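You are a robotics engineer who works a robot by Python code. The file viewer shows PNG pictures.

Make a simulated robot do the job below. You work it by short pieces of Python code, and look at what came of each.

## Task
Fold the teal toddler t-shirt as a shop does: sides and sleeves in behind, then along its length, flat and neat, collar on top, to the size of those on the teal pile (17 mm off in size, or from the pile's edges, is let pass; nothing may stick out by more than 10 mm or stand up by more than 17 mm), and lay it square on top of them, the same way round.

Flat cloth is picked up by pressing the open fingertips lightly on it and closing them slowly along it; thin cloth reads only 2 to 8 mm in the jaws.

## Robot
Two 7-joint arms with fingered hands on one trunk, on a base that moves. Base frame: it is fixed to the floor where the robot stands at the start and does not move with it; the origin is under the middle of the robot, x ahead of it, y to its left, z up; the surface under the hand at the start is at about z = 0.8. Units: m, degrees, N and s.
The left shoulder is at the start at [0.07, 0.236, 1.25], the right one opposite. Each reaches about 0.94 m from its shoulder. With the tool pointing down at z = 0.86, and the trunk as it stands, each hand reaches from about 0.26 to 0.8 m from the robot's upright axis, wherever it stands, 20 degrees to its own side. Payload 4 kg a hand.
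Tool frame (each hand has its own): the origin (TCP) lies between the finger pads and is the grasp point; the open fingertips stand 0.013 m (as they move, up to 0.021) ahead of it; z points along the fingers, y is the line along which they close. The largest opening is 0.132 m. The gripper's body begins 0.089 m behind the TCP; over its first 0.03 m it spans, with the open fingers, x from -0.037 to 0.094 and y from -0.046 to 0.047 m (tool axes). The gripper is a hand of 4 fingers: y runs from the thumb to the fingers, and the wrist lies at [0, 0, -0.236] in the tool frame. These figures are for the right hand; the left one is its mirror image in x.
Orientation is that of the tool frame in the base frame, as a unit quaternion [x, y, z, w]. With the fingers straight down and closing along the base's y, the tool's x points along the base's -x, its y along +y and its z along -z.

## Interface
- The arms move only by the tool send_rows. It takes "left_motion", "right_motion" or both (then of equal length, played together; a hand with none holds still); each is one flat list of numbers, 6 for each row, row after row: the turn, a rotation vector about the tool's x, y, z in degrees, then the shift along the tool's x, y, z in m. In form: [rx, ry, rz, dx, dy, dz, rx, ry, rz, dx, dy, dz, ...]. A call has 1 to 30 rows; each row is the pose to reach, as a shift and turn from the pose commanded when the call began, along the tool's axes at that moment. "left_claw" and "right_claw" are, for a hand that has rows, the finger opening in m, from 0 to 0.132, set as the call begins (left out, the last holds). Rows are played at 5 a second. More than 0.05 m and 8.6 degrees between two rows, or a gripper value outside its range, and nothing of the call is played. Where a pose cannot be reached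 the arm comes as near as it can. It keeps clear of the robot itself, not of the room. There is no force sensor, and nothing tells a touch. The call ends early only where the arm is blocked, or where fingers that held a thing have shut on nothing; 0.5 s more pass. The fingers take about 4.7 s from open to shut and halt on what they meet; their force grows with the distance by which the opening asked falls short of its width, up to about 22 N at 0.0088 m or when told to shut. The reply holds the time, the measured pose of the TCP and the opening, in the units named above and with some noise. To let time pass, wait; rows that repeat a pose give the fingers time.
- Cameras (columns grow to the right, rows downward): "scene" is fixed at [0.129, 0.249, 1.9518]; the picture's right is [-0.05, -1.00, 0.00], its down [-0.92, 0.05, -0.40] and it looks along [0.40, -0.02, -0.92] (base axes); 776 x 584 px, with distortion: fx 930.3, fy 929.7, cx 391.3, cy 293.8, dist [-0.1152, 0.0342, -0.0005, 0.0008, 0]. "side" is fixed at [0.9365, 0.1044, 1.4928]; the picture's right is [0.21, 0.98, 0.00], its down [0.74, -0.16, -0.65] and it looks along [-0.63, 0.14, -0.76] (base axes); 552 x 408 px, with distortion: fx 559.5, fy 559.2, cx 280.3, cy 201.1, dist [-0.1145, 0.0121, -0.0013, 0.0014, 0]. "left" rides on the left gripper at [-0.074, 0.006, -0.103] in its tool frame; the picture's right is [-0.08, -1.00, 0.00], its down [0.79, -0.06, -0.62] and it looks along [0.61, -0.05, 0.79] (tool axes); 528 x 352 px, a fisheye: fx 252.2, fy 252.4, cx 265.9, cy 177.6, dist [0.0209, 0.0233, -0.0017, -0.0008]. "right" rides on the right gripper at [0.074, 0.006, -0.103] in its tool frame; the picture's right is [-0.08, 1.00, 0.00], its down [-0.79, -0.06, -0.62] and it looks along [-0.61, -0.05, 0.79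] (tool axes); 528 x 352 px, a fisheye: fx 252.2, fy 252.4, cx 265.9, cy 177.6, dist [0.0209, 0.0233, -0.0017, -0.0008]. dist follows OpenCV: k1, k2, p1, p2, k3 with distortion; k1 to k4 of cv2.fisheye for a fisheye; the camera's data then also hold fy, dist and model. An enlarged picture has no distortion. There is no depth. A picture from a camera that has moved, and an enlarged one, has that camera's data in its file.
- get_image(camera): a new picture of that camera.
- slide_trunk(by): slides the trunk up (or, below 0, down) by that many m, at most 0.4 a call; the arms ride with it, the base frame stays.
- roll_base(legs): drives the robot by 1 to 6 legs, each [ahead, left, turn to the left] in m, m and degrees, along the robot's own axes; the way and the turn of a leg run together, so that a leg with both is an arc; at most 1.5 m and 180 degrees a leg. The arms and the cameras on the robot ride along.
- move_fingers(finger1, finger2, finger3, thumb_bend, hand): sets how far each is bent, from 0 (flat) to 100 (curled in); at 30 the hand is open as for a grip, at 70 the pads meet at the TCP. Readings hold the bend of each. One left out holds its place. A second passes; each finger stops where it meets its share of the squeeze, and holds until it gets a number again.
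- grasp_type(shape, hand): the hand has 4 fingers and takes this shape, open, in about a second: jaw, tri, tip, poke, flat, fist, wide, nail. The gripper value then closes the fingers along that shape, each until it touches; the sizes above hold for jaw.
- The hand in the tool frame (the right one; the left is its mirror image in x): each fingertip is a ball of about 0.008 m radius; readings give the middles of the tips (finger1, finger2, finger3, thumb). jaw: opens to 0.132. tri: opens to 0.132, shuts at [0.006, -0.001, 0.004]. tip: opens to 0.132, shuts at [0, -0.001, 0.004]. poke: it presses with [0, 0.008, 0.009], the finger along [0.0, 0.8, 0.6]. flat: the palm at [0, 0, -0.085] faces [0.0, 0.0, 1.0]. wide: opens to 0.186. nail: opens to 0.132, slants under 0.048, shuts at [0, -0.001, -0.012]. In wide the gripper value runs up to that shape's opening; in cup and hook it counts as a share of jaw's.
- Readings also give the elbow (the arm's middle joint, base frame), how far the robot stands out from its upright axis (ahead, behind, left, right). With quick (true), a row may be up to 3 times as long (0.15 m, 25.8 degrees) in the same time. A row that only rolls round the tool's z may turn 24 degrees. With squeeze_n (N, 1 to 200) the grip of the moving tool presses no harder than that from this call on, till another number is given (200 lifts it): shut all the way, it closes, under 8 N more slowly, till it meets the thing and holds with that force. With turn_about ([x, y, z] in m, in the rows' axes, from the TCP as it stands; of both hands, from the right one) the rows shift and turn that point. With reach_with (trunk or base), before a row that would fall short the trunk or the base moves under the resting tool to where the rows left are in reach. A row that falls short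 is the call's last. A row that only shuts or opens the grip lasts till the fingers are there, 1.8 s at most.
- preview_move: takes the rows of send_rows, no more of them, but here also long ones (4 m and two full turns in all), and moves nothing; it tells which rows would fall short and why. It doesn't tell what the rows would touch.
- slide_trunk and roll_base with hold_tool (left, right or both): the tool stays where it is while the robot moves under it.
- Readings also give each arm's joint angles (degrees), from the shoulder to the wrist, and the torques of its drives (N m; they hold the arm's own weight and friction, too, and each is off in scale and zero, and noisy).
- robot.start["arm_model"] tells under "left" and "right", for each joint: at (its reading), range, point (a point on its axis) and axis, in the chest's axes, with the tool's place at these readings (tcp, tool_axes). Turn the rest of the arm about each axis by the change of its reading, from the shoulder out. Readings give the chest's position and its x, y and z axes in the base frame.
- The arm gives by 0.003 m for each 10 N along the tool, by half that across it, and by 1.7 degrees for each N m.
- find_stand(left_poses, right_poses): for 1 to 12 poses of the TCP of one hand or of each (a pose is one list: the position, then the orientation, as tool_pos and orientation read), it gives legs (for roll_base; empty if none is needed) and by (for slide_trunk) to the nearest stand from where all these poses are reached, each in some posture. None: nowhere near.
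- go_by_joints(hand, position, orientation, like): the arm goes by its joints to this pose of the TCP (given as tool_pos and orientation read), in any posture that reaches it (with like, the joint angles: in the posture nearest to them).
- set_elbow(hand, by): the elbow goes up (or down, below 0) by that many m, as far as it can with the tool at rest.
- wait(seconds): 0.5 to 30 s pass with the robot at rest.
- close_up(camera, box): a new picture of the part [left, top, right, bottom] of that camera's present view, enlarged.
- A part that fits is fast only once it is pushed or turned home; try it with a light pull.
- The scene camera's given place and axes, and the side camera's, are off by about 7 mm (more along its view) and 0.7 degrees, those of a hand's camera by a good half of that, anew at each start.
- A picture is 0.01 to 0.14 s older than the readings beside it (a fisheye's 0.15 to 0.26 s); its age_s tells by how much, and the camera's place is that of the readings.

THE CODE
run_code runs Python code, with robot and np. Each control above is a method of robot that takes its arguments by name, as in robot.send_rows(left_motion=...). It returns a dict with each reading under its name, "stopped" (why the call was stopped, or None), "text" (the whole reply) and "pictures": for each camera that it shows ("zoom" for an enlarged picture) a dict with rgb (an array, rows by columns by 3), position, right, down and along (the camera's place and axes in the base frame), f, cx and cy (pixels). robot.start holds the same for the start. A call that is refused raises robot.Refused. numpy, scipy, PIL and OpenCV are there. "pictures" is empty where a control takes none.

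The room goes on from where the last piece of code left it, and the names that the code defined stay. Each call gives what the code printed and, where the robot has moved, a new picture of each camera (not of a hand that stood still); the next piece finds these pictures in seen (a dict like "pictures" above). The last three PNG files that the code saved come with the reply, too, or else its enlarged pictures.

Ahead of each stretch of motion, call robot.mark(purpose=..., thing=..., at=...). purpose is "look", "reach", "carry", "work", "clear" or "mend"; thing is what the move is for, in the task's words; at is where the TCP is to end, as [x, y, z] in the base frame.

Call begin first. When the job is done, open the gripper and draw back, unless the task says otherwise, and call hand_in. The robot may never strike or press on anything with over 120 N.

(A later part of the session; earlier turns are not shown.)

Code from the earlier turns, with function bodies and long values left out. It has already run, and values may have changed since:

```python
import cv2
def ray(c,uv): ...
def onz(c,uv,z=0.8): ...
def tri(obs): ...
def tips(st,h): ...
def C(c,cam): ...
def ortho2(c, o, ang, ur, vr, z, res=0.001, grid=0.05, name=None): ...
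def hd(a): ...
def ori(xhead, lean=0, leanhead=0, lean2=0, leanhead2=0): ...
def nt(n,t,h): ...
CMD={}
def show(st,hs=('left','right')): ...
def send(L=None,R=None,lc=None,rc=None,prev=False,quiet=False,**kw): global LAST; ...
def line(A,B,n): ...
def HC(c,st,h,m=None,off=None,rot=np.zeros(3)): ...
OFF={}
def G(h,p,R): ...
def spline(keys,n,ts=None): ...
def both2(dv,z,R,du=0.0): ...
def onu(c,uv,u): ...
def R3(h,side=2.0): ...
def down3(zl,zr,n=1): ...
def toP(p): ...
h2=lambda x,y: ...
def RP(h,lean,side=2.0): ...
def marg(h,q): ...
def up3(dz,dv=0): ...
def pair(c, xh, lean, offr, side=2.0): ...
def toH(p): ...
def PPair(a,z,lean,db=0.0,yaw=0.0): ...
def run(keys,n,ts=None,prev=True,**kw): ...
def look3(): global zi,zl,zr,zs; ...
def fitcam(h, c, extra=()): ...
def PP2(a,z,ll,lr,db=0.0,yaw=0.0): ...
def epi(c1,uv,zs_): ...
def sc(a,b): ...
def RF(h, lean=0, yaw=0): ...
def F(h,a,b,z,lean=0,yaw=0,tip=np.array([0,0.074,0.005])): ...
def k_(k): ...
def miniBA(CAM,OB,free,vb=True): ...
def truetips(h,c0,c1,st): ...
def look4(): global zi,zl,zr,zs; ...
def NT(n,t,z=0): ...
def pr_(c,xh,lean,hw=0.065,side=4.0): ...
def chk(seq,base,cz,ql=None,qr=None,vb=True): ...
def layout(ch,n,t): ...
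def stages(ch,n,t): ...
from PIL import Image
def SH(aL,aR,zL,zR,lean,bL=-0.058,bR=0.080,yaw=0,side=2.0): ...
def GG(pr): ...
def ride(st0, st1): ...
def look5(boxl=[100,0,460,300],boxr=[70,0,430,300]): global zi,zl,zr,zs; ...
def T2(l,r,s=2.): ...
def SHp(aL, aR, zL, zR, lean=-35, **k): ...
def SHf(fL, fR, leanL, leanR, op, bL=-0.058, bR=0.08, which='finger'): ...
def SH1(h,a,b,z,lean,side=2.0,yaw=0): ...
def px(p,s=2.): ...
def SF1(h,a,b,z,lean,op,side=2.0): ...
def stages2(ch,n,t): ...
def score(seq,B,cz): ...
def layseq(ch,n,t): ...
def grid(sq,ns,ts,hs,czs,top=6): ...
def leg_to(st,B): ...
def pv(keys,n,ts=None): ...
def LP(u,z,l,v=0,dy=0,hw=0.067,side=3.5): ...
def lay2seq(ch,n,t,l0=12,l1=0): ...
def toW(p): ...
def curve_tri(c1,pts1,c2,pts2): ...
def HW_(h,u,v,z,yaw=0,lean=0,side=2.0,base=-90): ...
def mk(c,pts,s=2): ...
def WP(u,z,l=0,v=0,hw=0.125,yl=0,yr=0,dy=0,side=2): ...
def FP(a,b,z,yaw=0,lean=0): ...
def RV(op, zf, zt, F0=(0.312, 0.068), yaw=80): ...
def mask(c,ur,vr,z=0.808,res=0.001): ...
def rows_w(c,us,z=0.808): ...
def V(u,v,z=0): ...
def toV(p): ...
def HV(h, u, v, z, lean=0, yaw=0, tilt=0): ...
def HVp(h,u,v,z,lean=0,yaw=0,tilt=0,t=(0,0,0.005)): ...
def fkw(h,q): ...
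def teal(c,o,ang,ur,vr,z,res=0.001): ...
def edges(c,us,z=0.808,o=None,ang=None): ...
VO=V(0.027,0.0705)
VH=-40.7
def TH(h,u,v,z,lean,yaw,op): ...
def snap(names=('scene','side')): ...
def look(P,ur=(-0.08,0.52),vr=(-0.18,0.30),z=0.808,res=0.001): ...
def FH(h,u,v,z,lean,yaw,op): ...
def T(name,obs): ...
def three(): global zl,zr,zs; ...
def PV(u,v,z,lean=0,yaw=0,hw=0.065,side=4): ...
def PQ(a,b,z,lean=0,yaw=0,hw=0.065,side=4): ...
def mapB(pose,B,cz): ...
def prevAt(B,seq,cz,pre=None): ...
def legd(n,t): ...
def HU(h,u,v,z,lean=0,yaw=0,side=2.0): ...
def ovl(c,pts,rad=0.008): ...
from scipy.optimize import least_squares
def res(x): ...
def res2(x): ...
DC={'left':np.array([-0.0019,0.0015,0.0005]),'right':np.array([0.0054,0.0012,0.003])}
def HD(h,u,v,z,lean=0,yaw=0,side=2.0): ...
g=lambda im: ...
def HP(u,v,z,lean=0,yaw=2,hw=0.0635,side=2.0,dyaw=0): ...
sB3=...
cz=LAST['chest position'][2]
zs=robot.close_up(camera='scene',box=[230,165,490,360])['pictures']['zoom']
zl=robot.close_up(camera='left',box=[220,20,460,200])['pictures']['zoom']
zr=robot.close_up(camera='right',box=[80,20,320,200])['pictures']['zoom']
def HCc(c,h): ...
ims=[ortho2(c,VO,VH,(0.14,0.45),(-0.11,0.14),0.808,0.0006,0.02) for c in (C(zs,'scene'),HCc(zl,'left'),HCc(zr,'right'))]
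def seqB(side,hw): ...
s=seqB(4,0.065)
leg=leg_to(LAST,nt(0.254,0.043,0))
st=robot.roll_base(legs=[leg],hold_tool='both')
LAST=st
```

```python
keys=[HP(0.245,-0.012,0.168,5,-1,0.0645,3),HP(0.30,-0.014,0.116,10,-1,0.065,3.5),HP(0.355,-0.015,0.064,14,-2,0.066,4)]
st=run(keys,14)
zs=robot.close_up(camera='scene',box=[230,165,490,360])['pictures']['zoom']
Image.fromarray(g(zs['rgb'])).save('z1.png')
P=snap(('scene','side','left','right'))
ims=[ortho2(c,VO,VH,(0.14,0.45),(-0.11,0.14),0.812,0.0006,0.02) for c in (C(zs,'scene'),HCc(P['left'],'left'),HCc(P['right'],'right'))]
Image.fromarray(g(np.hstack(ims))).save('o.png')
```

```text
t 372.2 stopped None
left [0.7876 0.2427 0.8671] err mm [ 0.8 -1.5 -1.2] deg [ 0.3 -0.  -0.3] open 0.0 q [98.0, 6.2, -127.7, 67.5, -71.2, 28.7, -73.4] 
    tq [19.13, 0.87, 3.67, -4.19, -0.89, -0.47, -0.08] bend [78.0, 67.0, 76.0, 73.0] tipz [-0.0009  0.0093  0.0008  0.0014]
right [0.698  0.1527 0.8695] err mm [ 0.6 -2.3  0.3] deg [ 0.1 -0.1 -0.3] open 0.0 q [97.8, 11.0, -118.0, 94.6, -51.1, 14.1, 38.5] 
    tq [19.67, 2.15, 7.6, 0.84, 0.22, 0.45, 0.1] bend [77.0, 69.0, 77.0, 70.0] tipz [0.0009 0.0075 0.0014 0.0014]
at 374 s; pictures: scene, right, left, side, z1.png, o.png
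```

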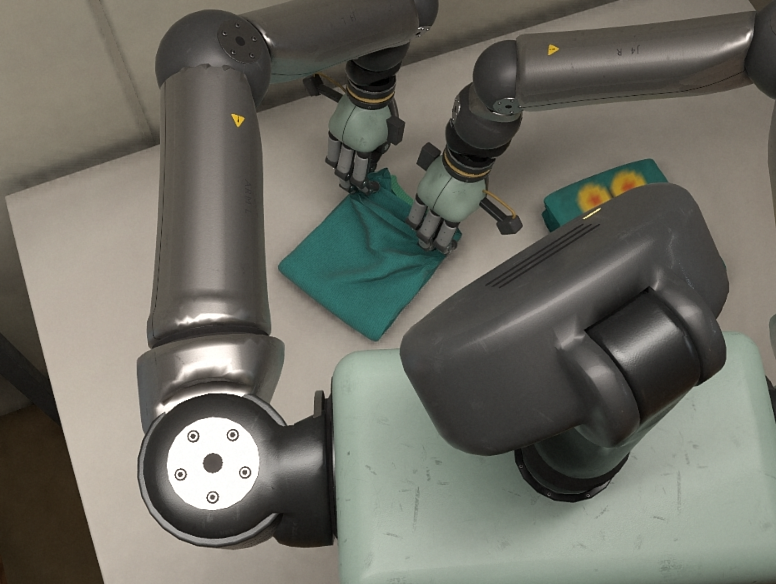

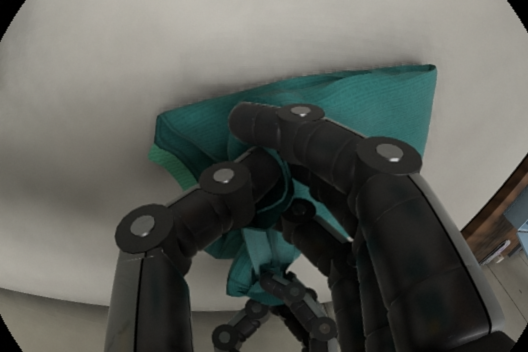

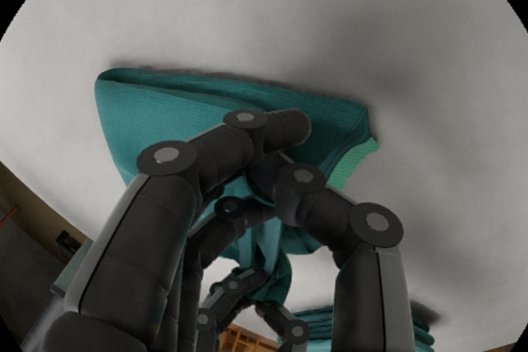

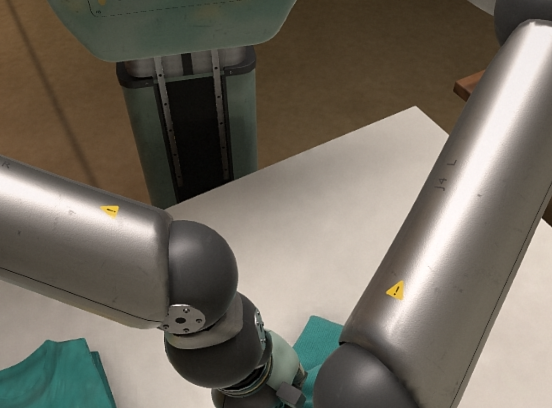

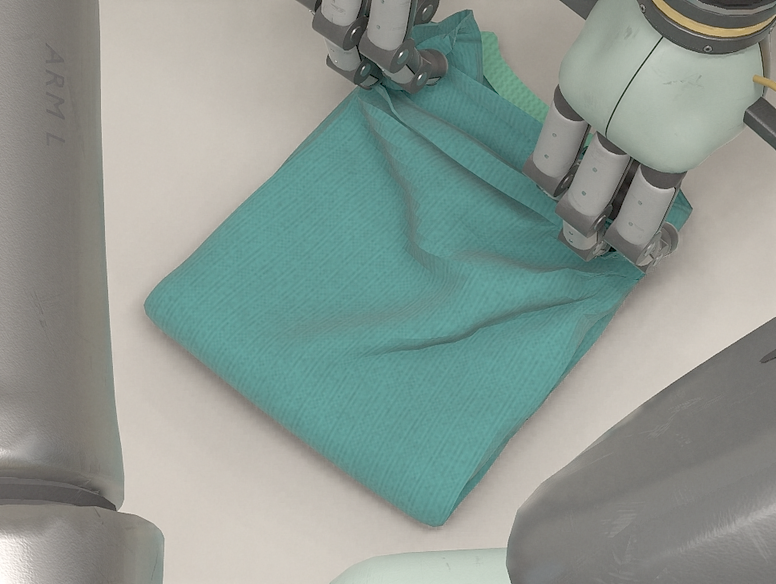

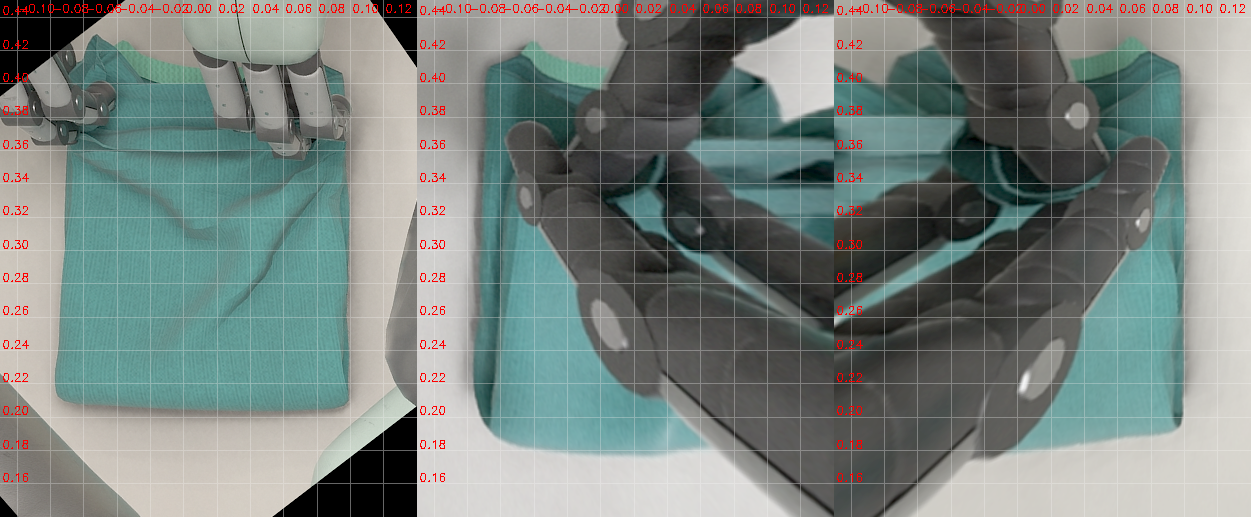

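```python
keys=[HP(0.378,-0.016,0.044,16,-2,0.066,4),HP(0.394,-0.016,0.031,16,-2,0.066,4)]
st=run(keys,6)
robot.mark(purpose='reach',thing='teal t-shirt: open end, hem and shoulders together',at=V(0.40,-0.016,0.015).tolist())
keys=[HP(0.406,-0.016,0.038,9,-2,0.066,4)]
st=run(keys,8,lc=0.048,rc=0.048)
def views(ur=(0.17,0.46),z=0.812,res=0.0006):
    global zs,P
    zs=robot.close_up(camera='scene',box=[260,150,490,345])['pictures']['zoom']
    Image.fromarray(g(zs['rgb'])).save('z1.png')
    zl=robot.close_up(camera='left',box=[130,50,430,330])['pictures']['zoom']
    zr=robot.close_up(camera='right',box=[110,50,410,330])['pictures']['zoom']
    Image.fromarray(g(np.hstack([zl['rgb'],zr['rgb']]))).save('z2.png')
    ims=[ortho2(c,VO,VH,ur,(-0.11,0.14),z,res,0.02) for c in (C(zs,'scene'),HCc(zl,'left'),HCc(zr,'right'))]
    Image.fromarray(g(np.hstack(ims))).save('o.png')
views()
```

```text
t 375.5 stopped None
left [0.8173 0.2165 0.8338] err mm [ 1.6 -1.5 -1.5] deg [ 0.5  0.2 -0.3] open 0.0 q [90.3, -8.5, -138.6, 42.1, -71.8, 41.5, -81.9] 
    tq [19.81, 0.62, 1.61, -5.52, -0.56, -0.41, -0.03] bend [78.0, 67.0, 76.0, 73.0] tipz [-0.0009  0.0093  0.0008  0.0014]
right [0.7262 0.1257 0.8366] err mm [-0.1 -3.2  0.4] deg [-0.5 -0.2 -0.1] open 0.0 q [94.4, 12.3, -121.1, 87.2, -48.9, 17.2, 30.9] 
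    tq [19.91, 1.57, 7.03, 0.58, 0.2, 0.37, 0.08] bend [77.0, 69.0, 77.0, 70.0] tipz [0.0009 0.0075 0.0014 0.    ]
t 378.4 stopped None
left [0.8256 0.2089 0.8404] err mm [ 0.8 -1.3 -1.9] deg [ 0.3  0.1 -0.3] open 0.0477 q [93.3, 0.5, -128.7, 55.1, -67.2, 29.8, -76.2] 
    tq [19.01, -0.5, 3.71, -4.0, -0.41, 0.22, -0.11] bend [56.0, 56.0, 55.0, 56.0] tipz [0.0052 0.0045 0.0055 0.0043]
right [0.7347 0.1185 0.8437] err mm [-0.7 -2.5  0.5] deg [-0.2  0.1 -0.4] open 0.0484 q [96.7, 10.7, -121.6, 89.6, -51.5, 12.1, 33.6] 
    tq [20.29, 0.93, 7.69, -0.58, 0.58, 0.3, 0.0] bend [56.0, 55.0, 55.0, 55.0] tipz [0.0049 0.0049 0.0049 0.0033]
at 378 s; pictures: scene, right, left, side, z1.png, z2.png, o.png
```

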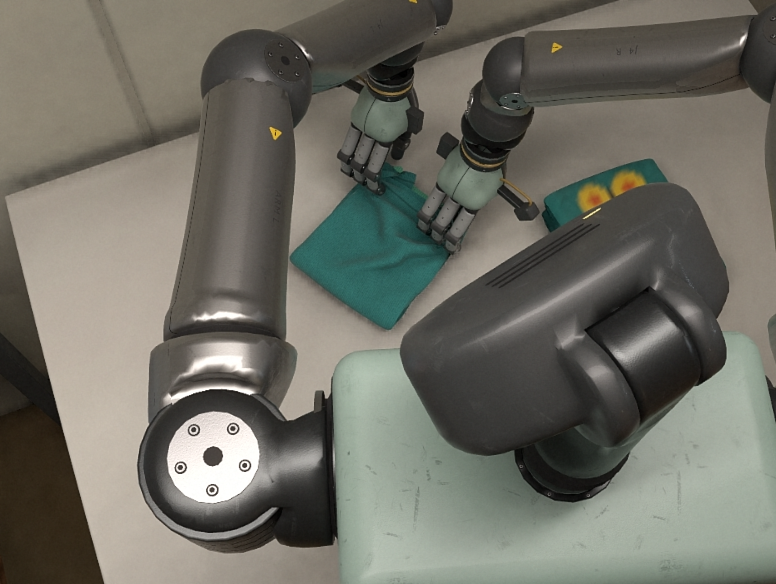

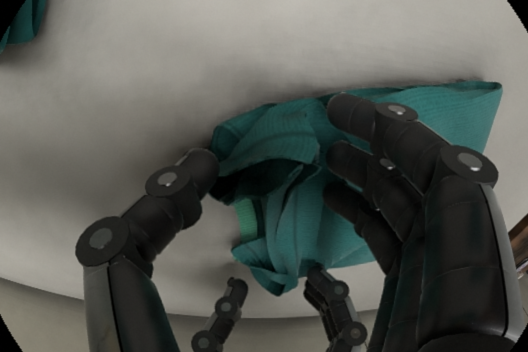

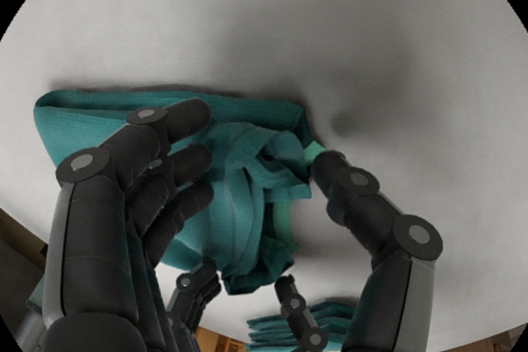

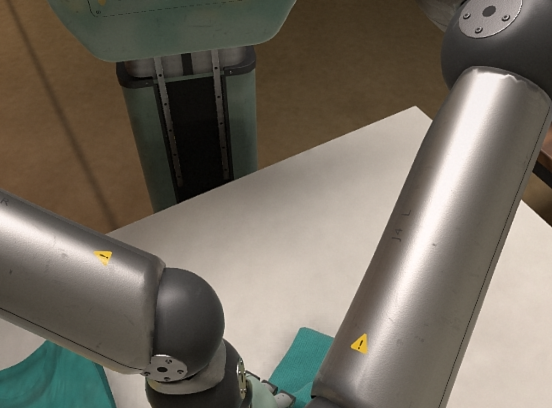

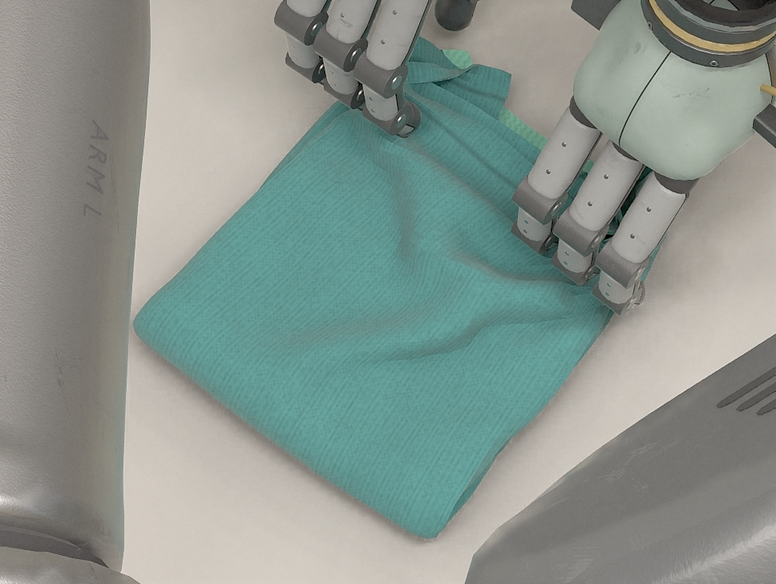

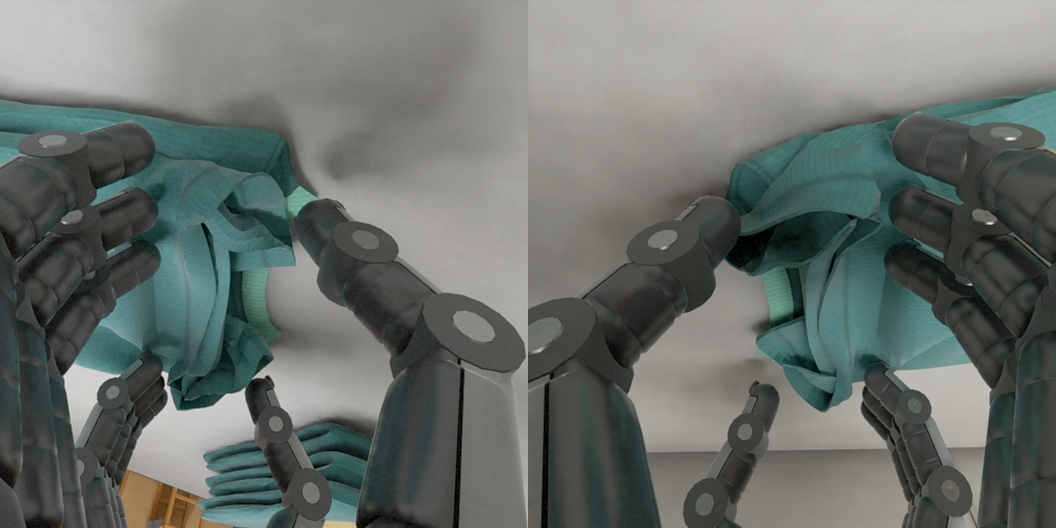

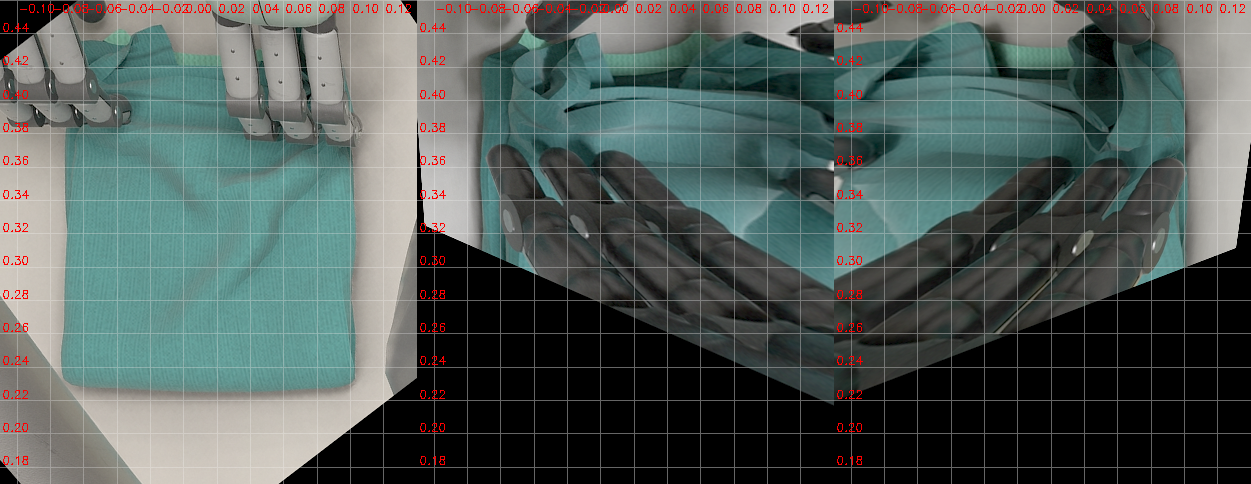

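```python
zl=robot.close_up(camera='left',box=[190,85,350,305])['pictures']['zoom']
zr=robot.close_up(camera='right',box=[190,85,350,305])['pictures']['zoom']
print(zl['rgb'].shape)
Image.fromarray(g(cv2.resize(zl['rgb'],None,fx=1.6,fy=1.6,interpolation=cv2.INTER_CUBIC))).save('z1.png')
Image.fromarray(g(cv2.resize(zr['rgb'],None,fx=1.6,fy=1.6,interpolation=cv2.INTER_CUBIC))).save('z2.png')
zs=robot.close_up(camera='scene',box=[355,150,485,265])['pictures']['zoom']
Image.fromarray(g(zs['rgb'])).save('z3.png')
for h in ('left','right'): print(np.round([toV(p+OFF[h])+DC[h] for p in tips(LAST,h)],4))
```

```text
(528, 528, 3)
[[0.3783 0.0733 0.0346]
 [0.3777 0.0502 0.0369]
 [0.3765 0.0276 0.0374]
 [0.4428 0.0484 0.0263]]
[[ 0.3718 -0.1057  0.0371]
 [ 0.3722 -0.0823  0.0387]
 [ 0.3724 -0.0601  0.0404]
 [ 0.4377 -0.0852  0.03  ]]
at 378 s; pictures: z1.png, z2.png, z3.png
```

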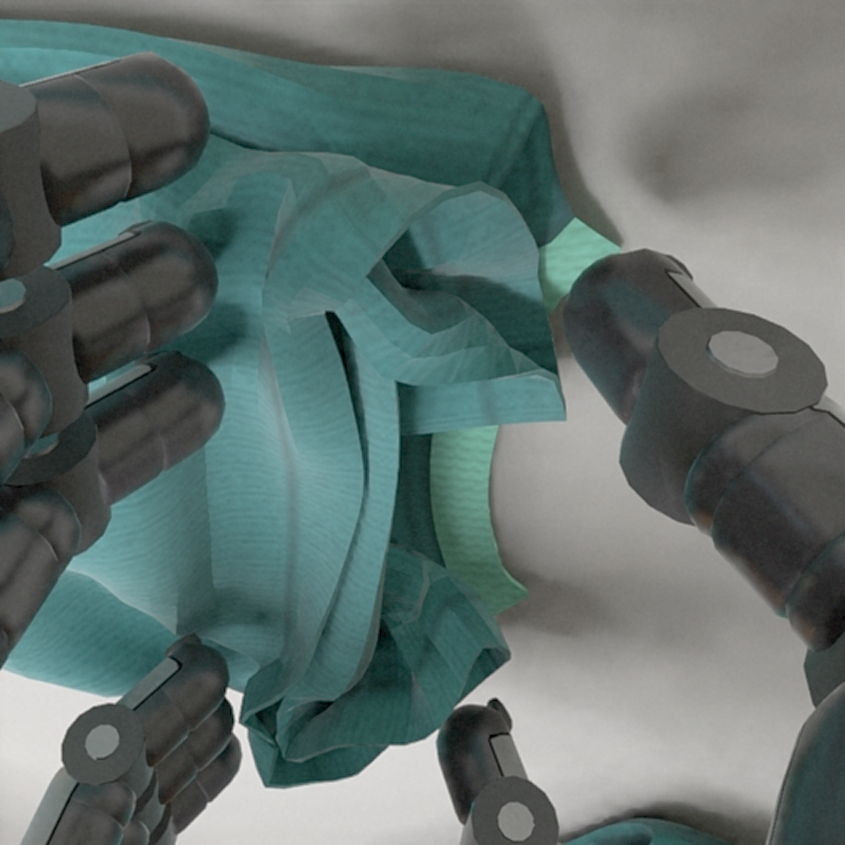

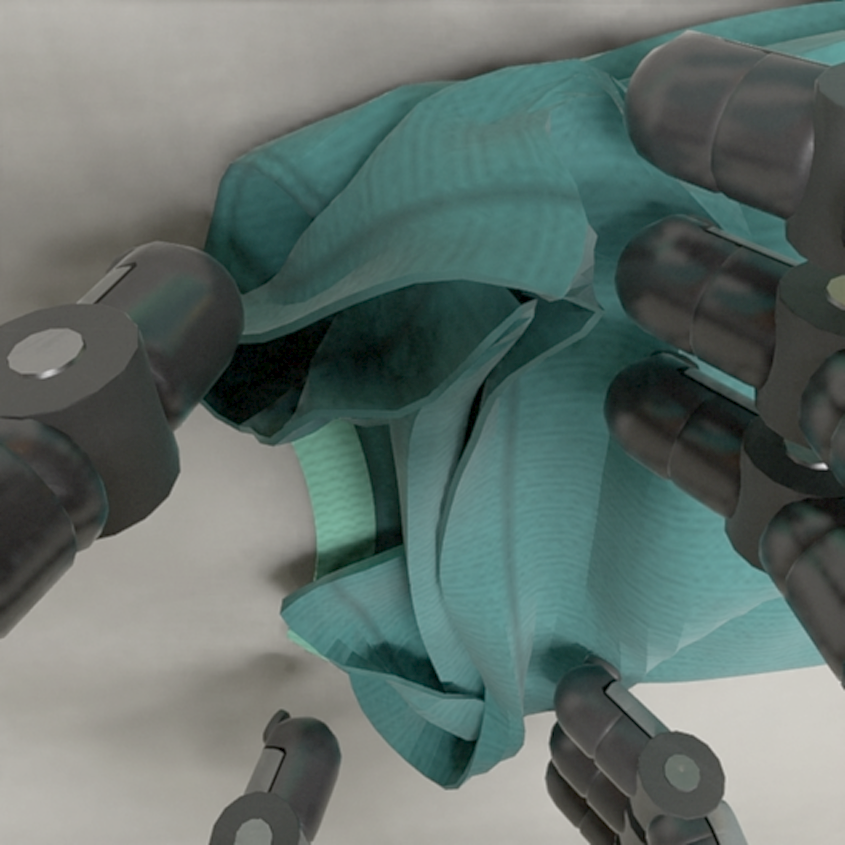

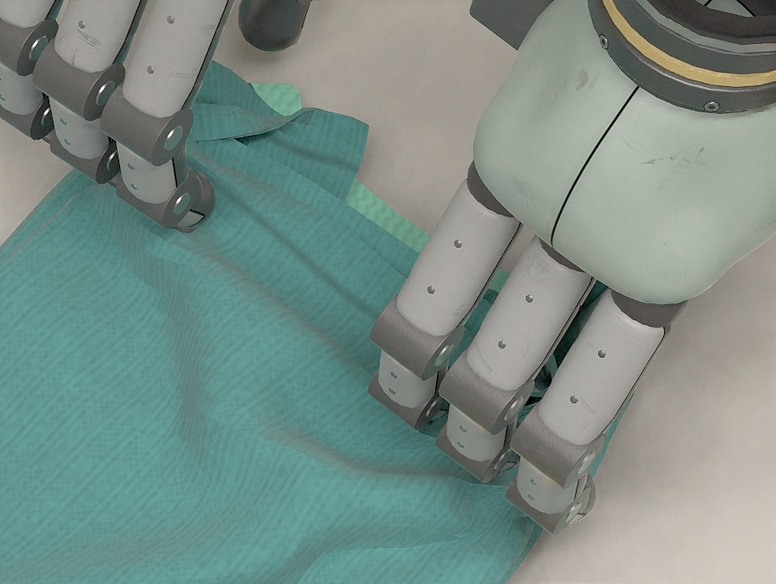

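```python
cl=HCc(zl,'left');cr=HCc(zr,'right');cs=C(zs,'scene')
f=lambda x,y:(x/1.6,y/1.6)
T('far kink',[(cl,f(370,275)),(cr,f(458,787))])
T('near kink',[(cr,f(600,310)),(cl,f(266,785))])
T('far flap corner',[(cl,f(565,420)),(cr,f(283,600)),(cs,(368,124))])
T('near flap corner',[(cr,f(270,443)),(cl,f(510,655))])
T('far inner kink',[(cl,f(330,315)),(cr,f(483,700))])
for nm,c,uv in [('far shoulder corner',cl,f(545,100)),('far collar outer',cl,f(575,217)),('near shoulder corner',cr,f(228,165)),('near collar tip (left cam)',cl,f(527,595)),('far collar tip (scene)',cs,(296,86)),('collar mid',cl,f(492,480)),('collar mid r',cr,f(315,520))]:
    print(nm,[np.round(toV(onz(c,uv,0.804+z)[0]),4) for z in (0.003,0.008)])
```

```text
far kink [0.4103 0.0605 0.0451] [array([10.3,  1. ]), array([ 5.4, -0.3])]
near kink [ 0.3861 -0.0887  0.0524] [array([-8.3, -0.5]), array([-4.3,  0.8])]
far flap corner [0.4414 0.0109 0.0164] [array([4.8, 1.9]), array([ 4.1, -1.9]), array([-0.2, -0.7])]
near flap corner [ 0.4356 -0.0513  0.0284] [array([-11.3,   3.5]), array([-8.6, -2.9])]
far inner kink [0.4014 0.0432 0.0337] [array([5.1, 0.3]), array([3.2, 0. ])]
far shoulder corner [array([0.4271, 0.0664, 0.003 ]), array([0.427 , 0.0688, 0.008 ])]
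far collar outer [array([0.4353, 0.0463, 0.003 ]), array([0.4348, 0.0494, 0.008 ])]
near shoulder corner [array([ 0.4295, -0.0903,  0.003 ]), array([ 0.4289, -0.093 ,  0.008 ])]
near collar tip (left cam) [array([ 0.4428, -0.0663,  0.003 ]), array([ 0.4421, -0.0588,  0.008 ])]
far collar tip (scene) [array([0.4458, 0.039 , 0.003 ]), array([0.4432, 0.0372, 0.008 ])]
collar mid [array([ 0.4291, -0.0244,  0.003 ]), array([ 0.4289, -0.0185,  0.008 ])]
collar mid r [array([0.4329, 0.0026, 0.003 ]), array([ 0.4321, -0.0037,  0.008 ])]
at 378 s; pictures: none, as the robot has not moved
```

```python
tl=tips(LAST,'left')+OFF['left'];tr_=tips(LAST,'right')+OFF['right']
def res3(x):
    dl,dr=x[:3],x[3:6]
    cl=HC(zl,LAST,'left',off=OFF['left']+dl);cr=HC(zr,LAST,'right',off=OFF['right']+dr)
    o=[(cl,tr_[3]+dr,f(470,733)),(cl,tr_[2]+dr,f(197,668)),(cr,tl[3]+dl,f(312,746)),(cr,tl[2]+dl,f(583,694)),(cs,tl[3]+dl,(268,22)),(cs,tl[2]+dl,(185,200)),(cs,tr_[0]+dr,(567,503))]
    r=[]
    for c,p,uv in o:
        d=ray(c,uv)[0];v=p-c['position'];r+=list((v-d*(v@d))*1000)
    for obs in ([(cl,f(370,275)),(cr,f(458,787))],[(cr,f(600,310)),(cl,f(266,785))],[(cl,f(565,420)),(cr,f(283,600)),(cs,(368,124))],[(cl,f(330,315)),(cr,f(483,700))]):
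        p,_=tri(obs)
        for c,uv in obs: d=ray(c,uv)[0];v=p-c['position'];r+=list((v-d*(v@d))*1000)
    return np.r_[r,x*300]
s=least_squares(res3,np.zeros(6),x_scale=0.001);print(np.round(s.fun,1))
print('uvz',np.round((toV(VO+s.x[:3]))*1000,1),np.round(toV(VO+s.x[3:])*1000,1))
```

```text
[ 0.9  0.4 -1.8  0.4 -0.1 -0.6  0.1 -0.9 -1.  -1.  -0.  -1.2  0.5  1.   0.3 -0.   1.7 -0.1 -0.4 -1.9  0.   0.5 -0.4 -0.1 -0.5  0.4  0.1  1.9 -1.7 -1.  -1.9
  1.7  1.   0.1  0.5 -0.4  0.5  0.2  0.8 -0.6 -0.6 -0.3 -0.1  0.1  0.   0.1 -0.1 -0.   1.   0.7  0.2  0.6 -1.4  0.1]
uvz [0.9 3.8 0.5] [ 4.6 -2.1  0.2]
at 378 s; pictures: none, as the robot has not moved
```

```python
DC={'left':np.array([0.0009,0.0035,0.0005]),'right':np.array([0.0046,-0.0018,0.0008])}
def FB(h,u,v,z,lean,op,yaw=-1,side=3.5,thumb=False):
    xh=VH-90+yaw;R=ori(xh,lean,xh+90,side,xh+(180 if h=='left' else 0));d=DC[h]
    t=(0,-op/2-0.009,0.004) if thumb else (0,op/2+0.008,0.005)
    return G(h,V(u-d[0],v-d[1],z-d[2])-R.apply(t),R)
op=0.048
keys=[(FB('left',0.391,0.052,0.039,6,op),FB('right',0.389,-0.083,0.041,6,op)),
      (FB('left',0.401,0.052,0.029,4,op),FB('right',0.399,-0.082,0.030,4,op)),
      (FB('left',0.403,0.052,0.0150,4,op),FB('right',0.401,-0.082,0.0150,4,op))]
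print(pv(keys,9))
robot.mark(purpose='work',thing='teal t-shirt: press the hem corners flat',at=V(0.435,-0.015,0.018).tolist())
st=run(keys,9)
def views2():
    global zs,zl,zr
    zl=robot.close_up(camera='left',box=[170,85,350,305])['pictures']['zoom']
    zr=robot.close_up(camera='right',box=[180,85,360,305])['pictures']['zoom']
    Image.fromarray(g(cv2.resize(np.hstack([zl['rgb'],zr['rgb']]),None,fx=1.35,fy=1.35,interpolation=cv2.INTER_CUBIC))).save('z2.png')
    zs=robot.close_up(camera='scene',box=[270,145,500,335])['pictures']['zoom']
    Image.fromarray(g(zs['rgb'])).save('z1.png')
if st: views2()
for h in ('left','right'): print(np.round([toV(p+OFF[h])+DC[h] for p in tips(LAST,h)],4))
```

```text
['every row is in reach', 'left fingertips at the last pose, as now bent (base frame): [[0.834, 0.231, 0.817], [0.819, 0.214, 0.818], [0.804, 0.197, 0.819], [0.868, 0.17, 0.814]]']
t 380.6 stopped None
left [0.8439 0.1939 0.8214] err mm [ 0.9 -0.3 -0.6] deg [ 0.7  0.3 -0.1] open 0.048 q [91.1, 0.6, -127.4, 53.3, -62.9, 26.3, -74.7] 
    tq [18.31, -0.61, 3.46, -3.82, 0.08, -0.04, -0.12] bend [56.0, 55.0, 55.0, 56.0] tipz [0.0052 0.0045 0.0055 0.0043]
right [0.7588 0.1002 0.8253] err mm [-1.  -2.6  0.2] deg [-0.2  0.  -0.2] open 0.0484 q [97.1, 8.2, -125.7, 86.2, -50.7, 10.5, 31.4] 
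    tq [20.08, 1.86, 7.09, -0.83, 0.57, 0.06, -0.04] bend [56.0, 56.0, 55.0, 55.0] tipz [0.0049 0.0049 0.0049 0.0033]
[[0.4045 0.0753 0.0133]
 [0.4041 0.0522 0.0153]
 [0.4033 0.0295 0.0156]
 [0.4699 0.0516 0.01  ]]
[[ 0.4019 -0.1076  0.0138]
 [ 0.4017 -0.0842  0.0152]
 [ 0.4013 -0.0619  0.0166]
 [ 0.4677 -0.0857  0.0123]]
at 381 s; pictures: scene, right, left, side, z2.png, z1.png
```

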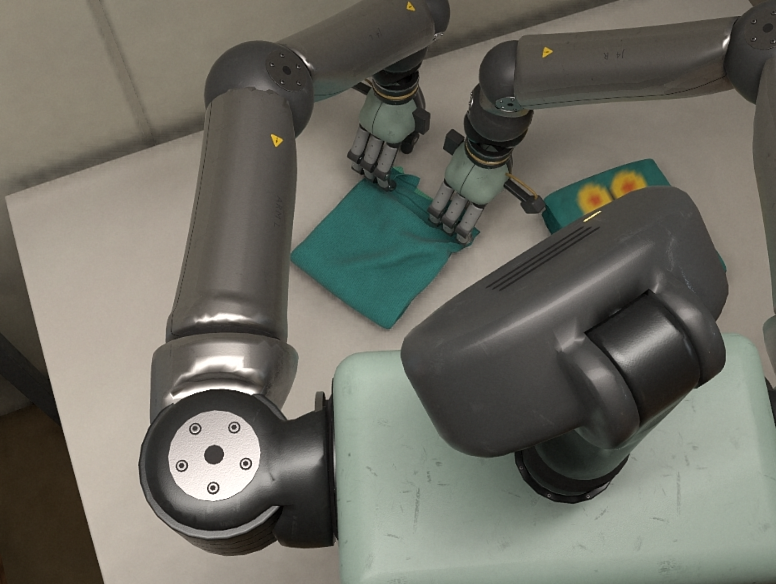

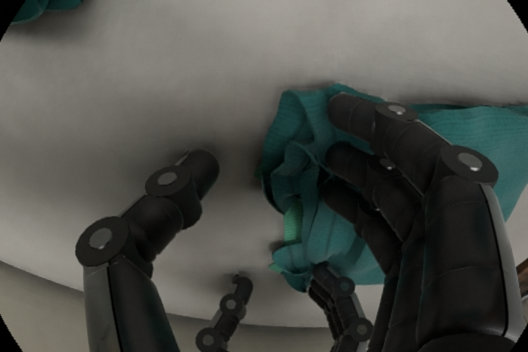

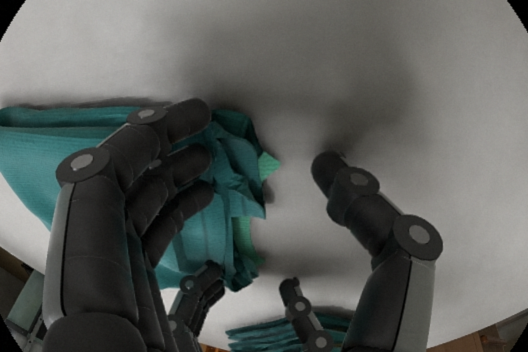

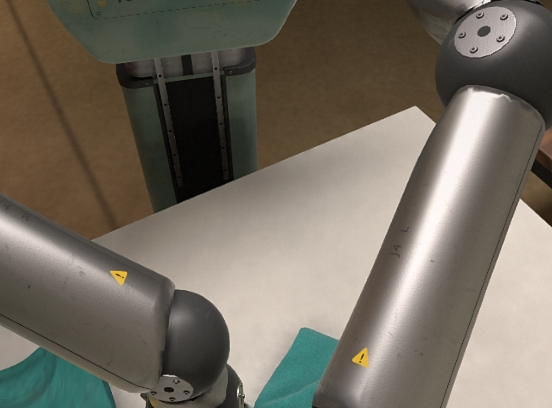

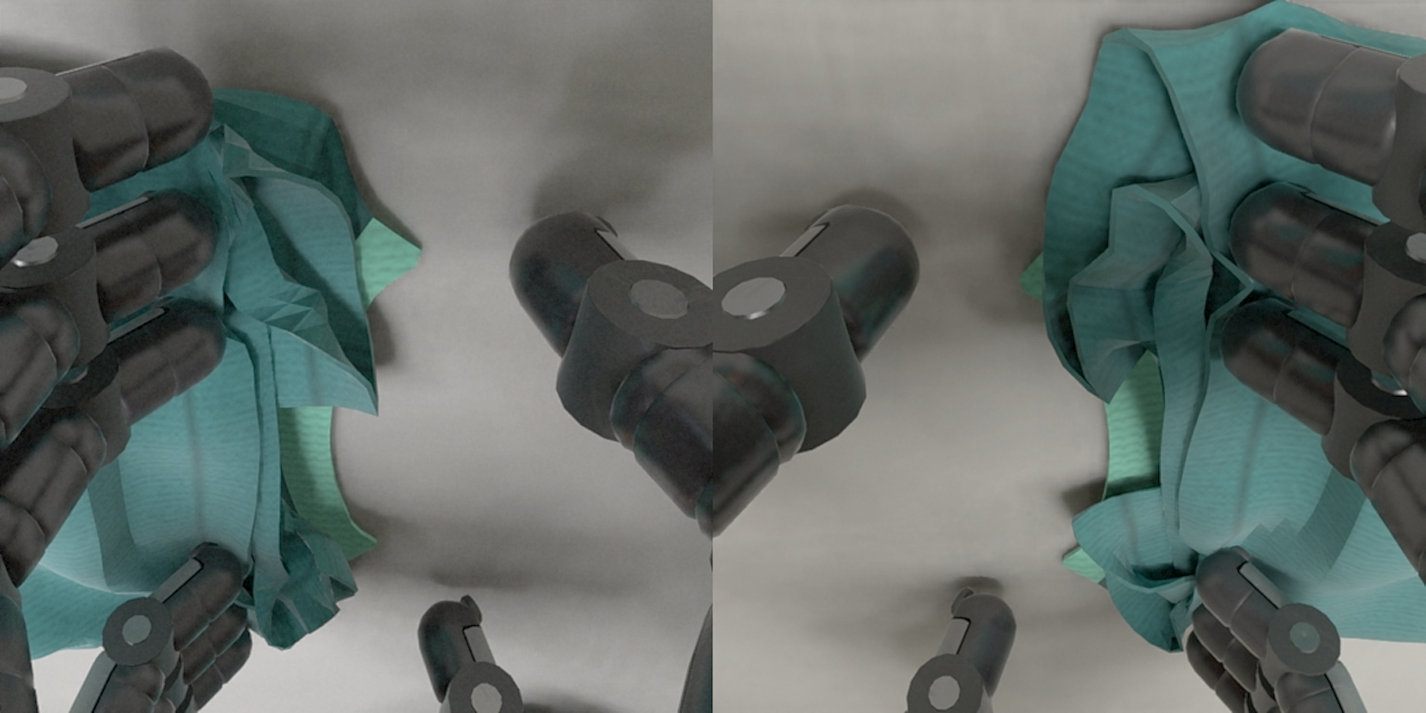

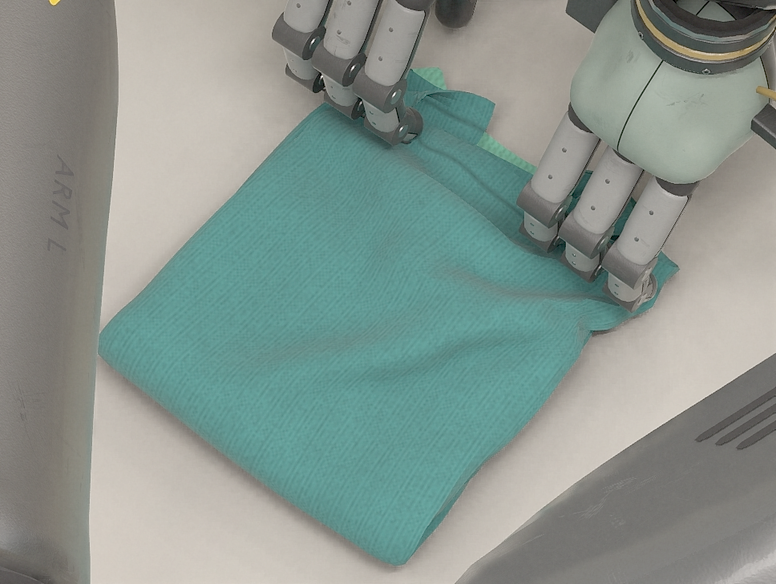

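```python
robot.mark(purpose='mend',thing='teal t-shirt: near hem corner that sticks out',at=V(0.37,-0.10,0.045).tolist())
op=0.11
ks=[FB('right',0.400,-0.084,0.040,6,0.048,side=5),FB('right',0.432,-0.102,0.040,16,op,side=10,thumb=True)]
R1=line(CMD['right'],ks[0],4)
o=send(R=R1+line(ks[0],ks[1],11),prev=True)
st=send(R=R1,quiet=True)
st=send(R=line(ks[0],ks[1],11),rc=op)
zl=robot.close_up(camera='left',box=[190,150,330,320])['pictures']['zoom']
zr=robot.close_up(camera='right',box=[110,80,360,320])['pictures']['zoom']
Image.fromarray(g(cv2.resize(np.hstack([zl['rgb'],zr['rgb']]),None,fx=1.35,fy=1.35,interpolation=cv2.INTER_CUBIC))).save('z2.png')
zs=robot.close_up(camera='scene',box=[270,145,500,335])['pictures']['zoom']
Image.fromarray(g(zs['rgb'])).save('z1.png')
for h in ('right',): print(np.round([toV(p+OFF[h])+DC[h] for p in tips(LAST,h)],4))
```

```text
every row is in reach
right fingertips at the last pose, as now bent (base frame): [[0.662, 0.131, 0.869], [0.677, 0.148, 0.873], [0.693, 0.164, 0.877], [0.724, 0.105, 0.857]]
t 384.7 stopped None
left [0.8439 0.1939 0.8214] err mm [ 0.9 -0.3 -0.6] deg [ 0.7  0.3 -0.1] open 0.0471 q [91.1, 0.5, -127.5, 53.2, -62.9, 26.4, -74.7] 
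    tq [18.22, -0.67, 3.61, -3.75, 0.18, -0.14, -0.08] bend [56.0, 55.0, 55.0, 56.0] tipz [0.0052 0.0045 0.0067 0.0043]
right [0.6999 0.126  0.8693] err mm [-0.8 -2.8  0.5] deg [-0.4 -0.1 -0.4] open 0.11 q [97.5, 19.7, -118.4, 101.2, -46.4, 9.5, 35.4] 
    tq [18.97, 0.96, 8.48, 0.63, 0.79, 0.14, 0.06] bend [37.0, 37.0, 37.0, 37.0] tipz [0.0055 0.0046 0.0067 0.0035]
[[ 0.309  -0.1248  0.0699]
 [ 0.3123 -0.1015  0.0742]
 [ 0.3136 -0.0794  0.0757]
 [ 0.4339 -0.1056  0.0411]]
at 385 s; pictures: scene, right, side, z2.png, z1.png
```

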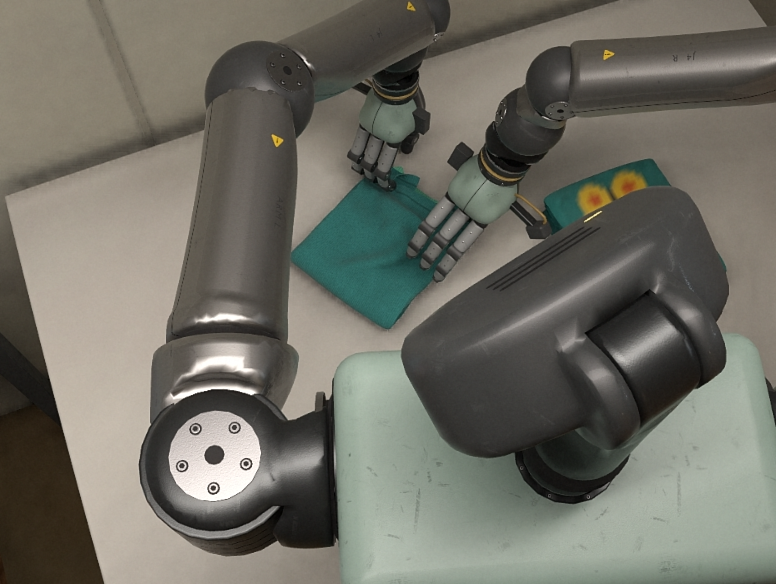

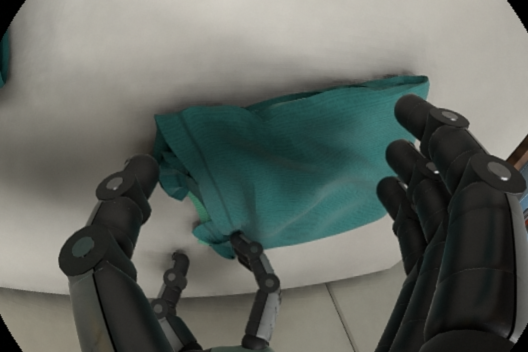

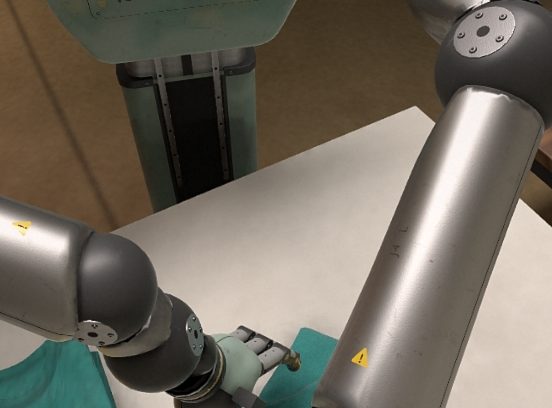

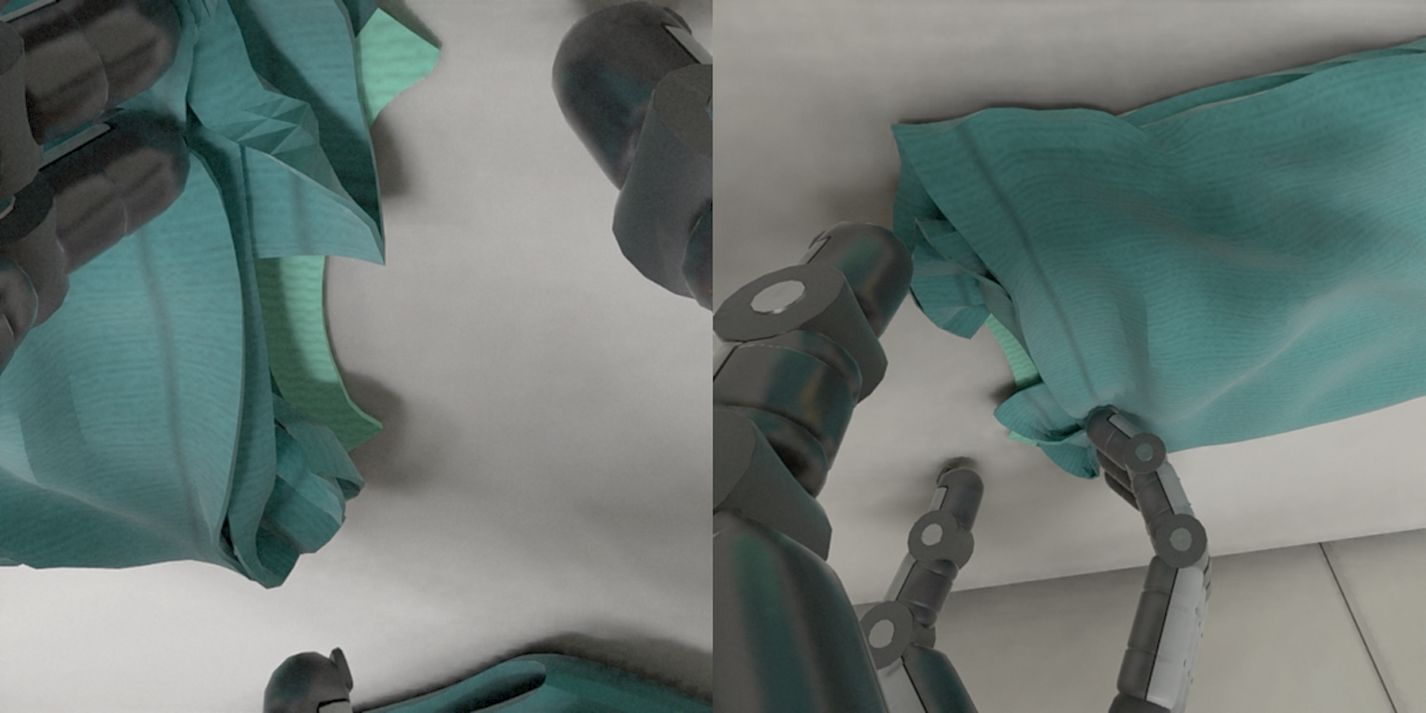

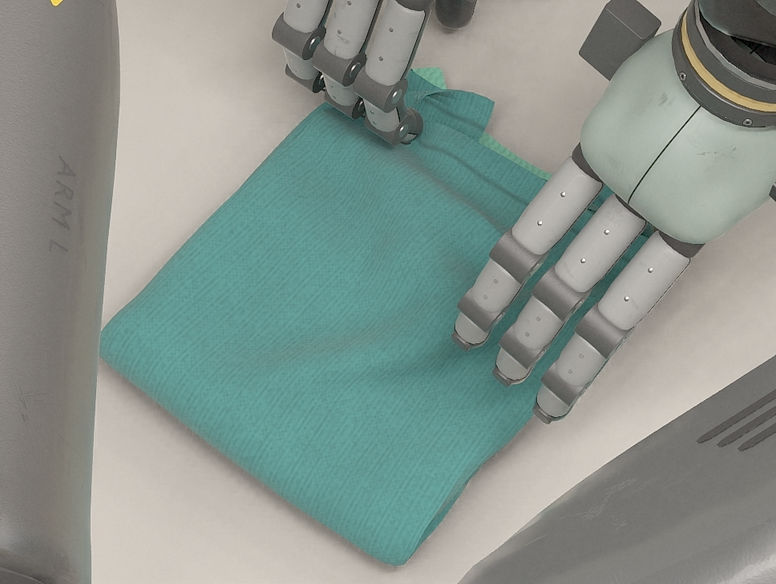

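```python
DC['right']=np.array([0.0046,-0.0018,0.0008])
cl=HCc(zl,'left');cr=HCc(zr,'right');cs=C(zs,'scene')
fl=lambda x,y:(x/1.35,y/1.35);fr=lambda x,y:((x-713)/1.35,y/1.35)
T('near hem corner',[(cr,fr(893,125)),(cl,fl(272,587))])
T('near flap corner',[(cr,fr(972,338)),(cl,fl(355,490))])
T('far flap corner',[(cr,fr(996,412)),(cl,fl(384,262)),(cs,(494,102))])
T('inner ply lump',[(cr,fr(918,220)),(cl,fl(303,553))])
zr2=robot.close_up(camera='right',box=[130,50,450,270])['pictures']['zoom']
ims=[ortho2(HCc(zr2,'right'),VO,VH,(0.20,0.47),(-0.09,0.14),0.804+z,0.0005,0.02) for z in (0.005,0.02)]
ims.append(ortho2(cs,VO,VH,(0.20,0.47),(-0.09,0.14),0.804+0.01,0.0005,0.02))
Image.fromarray(g(np.hstack(ims))).save('o.png')
```

```text
near hem corner [ 0.4231 -0.1213  0.0177] [array([ 6.4, -1.1]), array([5., 2.])]
near flap corner [ 0.4363 -0.0517  0.0232] [array([-9.6,  3.5]), array([-13.6,  -5.4])]
far flap corner [0.4418 0.0046 0.0123] [array([ 1.5, -0.5]), array([2.8, 0.7]), array([ 0.3, -0.1])]
inner ply lump [ 0.4297 -0.0959  0.0189] [array([ 1.3, -0.3]), array([1.3, 0.6])]
at 385 s; pictures: o.png
```

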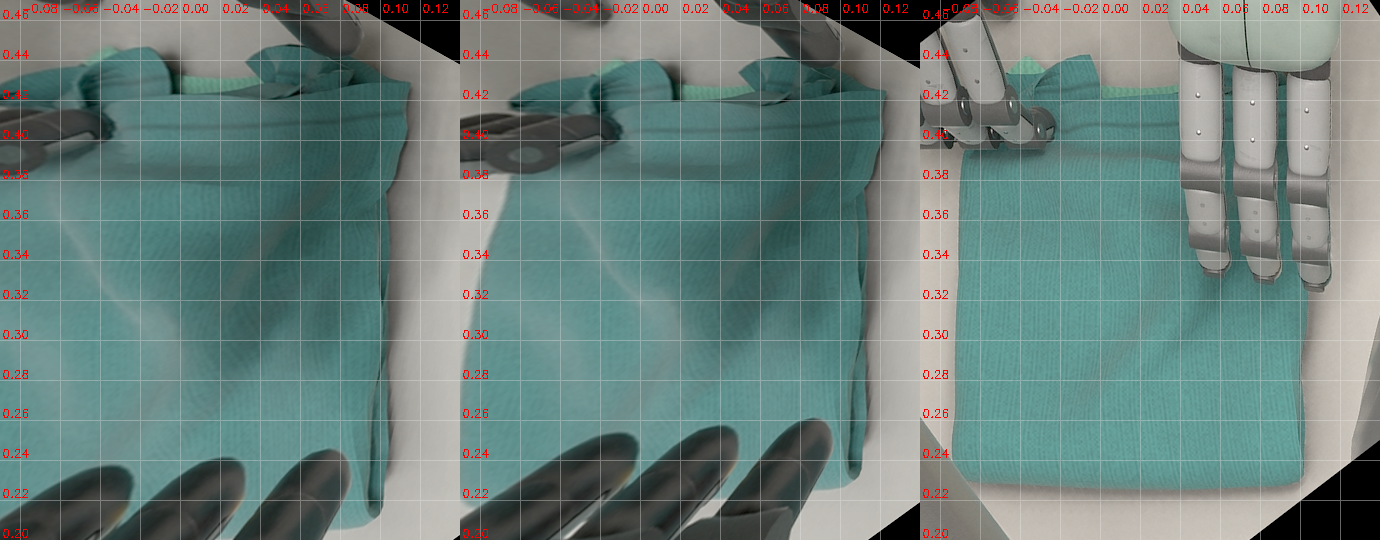

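```python
op=0.11
TB=lambda u,v,z,lean=22,side=22: FB('right',u,v,z,lean,op,side=side,thumb=True)
R1=spline([CMD['right'],TB(0.433,-0.066,0.040,21,20),TB(0.433,-0.059,0.026),TB(0.433,-0.058,0.0125)],10,ts=[0,0.5,0.78,1])
R2=line(R1[-1],TB(0.428,-0.027,0.013),7)
o=send(R=R1+R2,prev=True)
if 'every row' in o['text']:
    st=send(R=R1+R2)
    zl=robot.close_up(camera='left',box=[190,150,330,320])['pictures']['zoom']
    zr=robot.close_up(camera='right',box=[110,40,360,280])['pictures']['zoom']
    Image.fromarray(g(cv2.resize(np.hstack([zl['rgb'],zr['rgb']]),None,fx=1.35,fy=1.35,interpolation=cv2.INTER_CUBIC))).save('z2.png')
    zs=robot.close_up(camera='scene',box=[270,145,500,335])['pictures']['zoom']
    Image.fromarray(g(zs['rgb'])).save('z1.png')
    for h in ('right',): print(np.round([toV(p+OFF[h])+DC[h] for p in tips(LAST,h)],4))
```

```text
every row is in reach
right fingertips at the last pose, as now bent (base frame): [[0.688, 0.211, 0.858], [0.705, 0.224, 0.867], [0.722, 0.238, 0.874], [0.793, 0.144, 0.82]]
t 388.3 stopped None
left [0.8435 0.1938 0.821 ] err mm [ 0.5 -0.4 -1. ] deg [ 0.7  0.3 -0.2] open 0.0477 q [90.8, 0.4, -127.6, 53.1, -62.7, 26.2, -74.7] 
    tq [18.58, -0.26, 3.78, -3.56, 0.14, 0.1, -0.09] bend [56.0, 55.0, 55.0, 56.0] tipz [0.0052 0.0045 0.0049 0.0043]
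right [0.7478 0.183  0.848 ] err mm [-0.1 -3.   0.2] deg [-0.3  0.3 -0.3] open 0.11 q [89.1, 18.9, -116.3, 91.3, -34.4, 8.1, 30.3] 
    tq [19.72, 0.9, 8.71, 0.94, 1.18, 0.3, 0.01] bend [37.0, 37.0, 37.0, 37.0] tipz [0.0055 0.0046 0.0067 0.0035]
[[ 0.3079 -0.0479  0.0515]
 [ 0.3133 -0.0262  0.0599]
 [ 0.3165 -0.0049  0.0655]
 [ 0.4304 -0.0305  0.0133]]
at 388 s; pictures: scene, right, side, z2.png, z1.png
```

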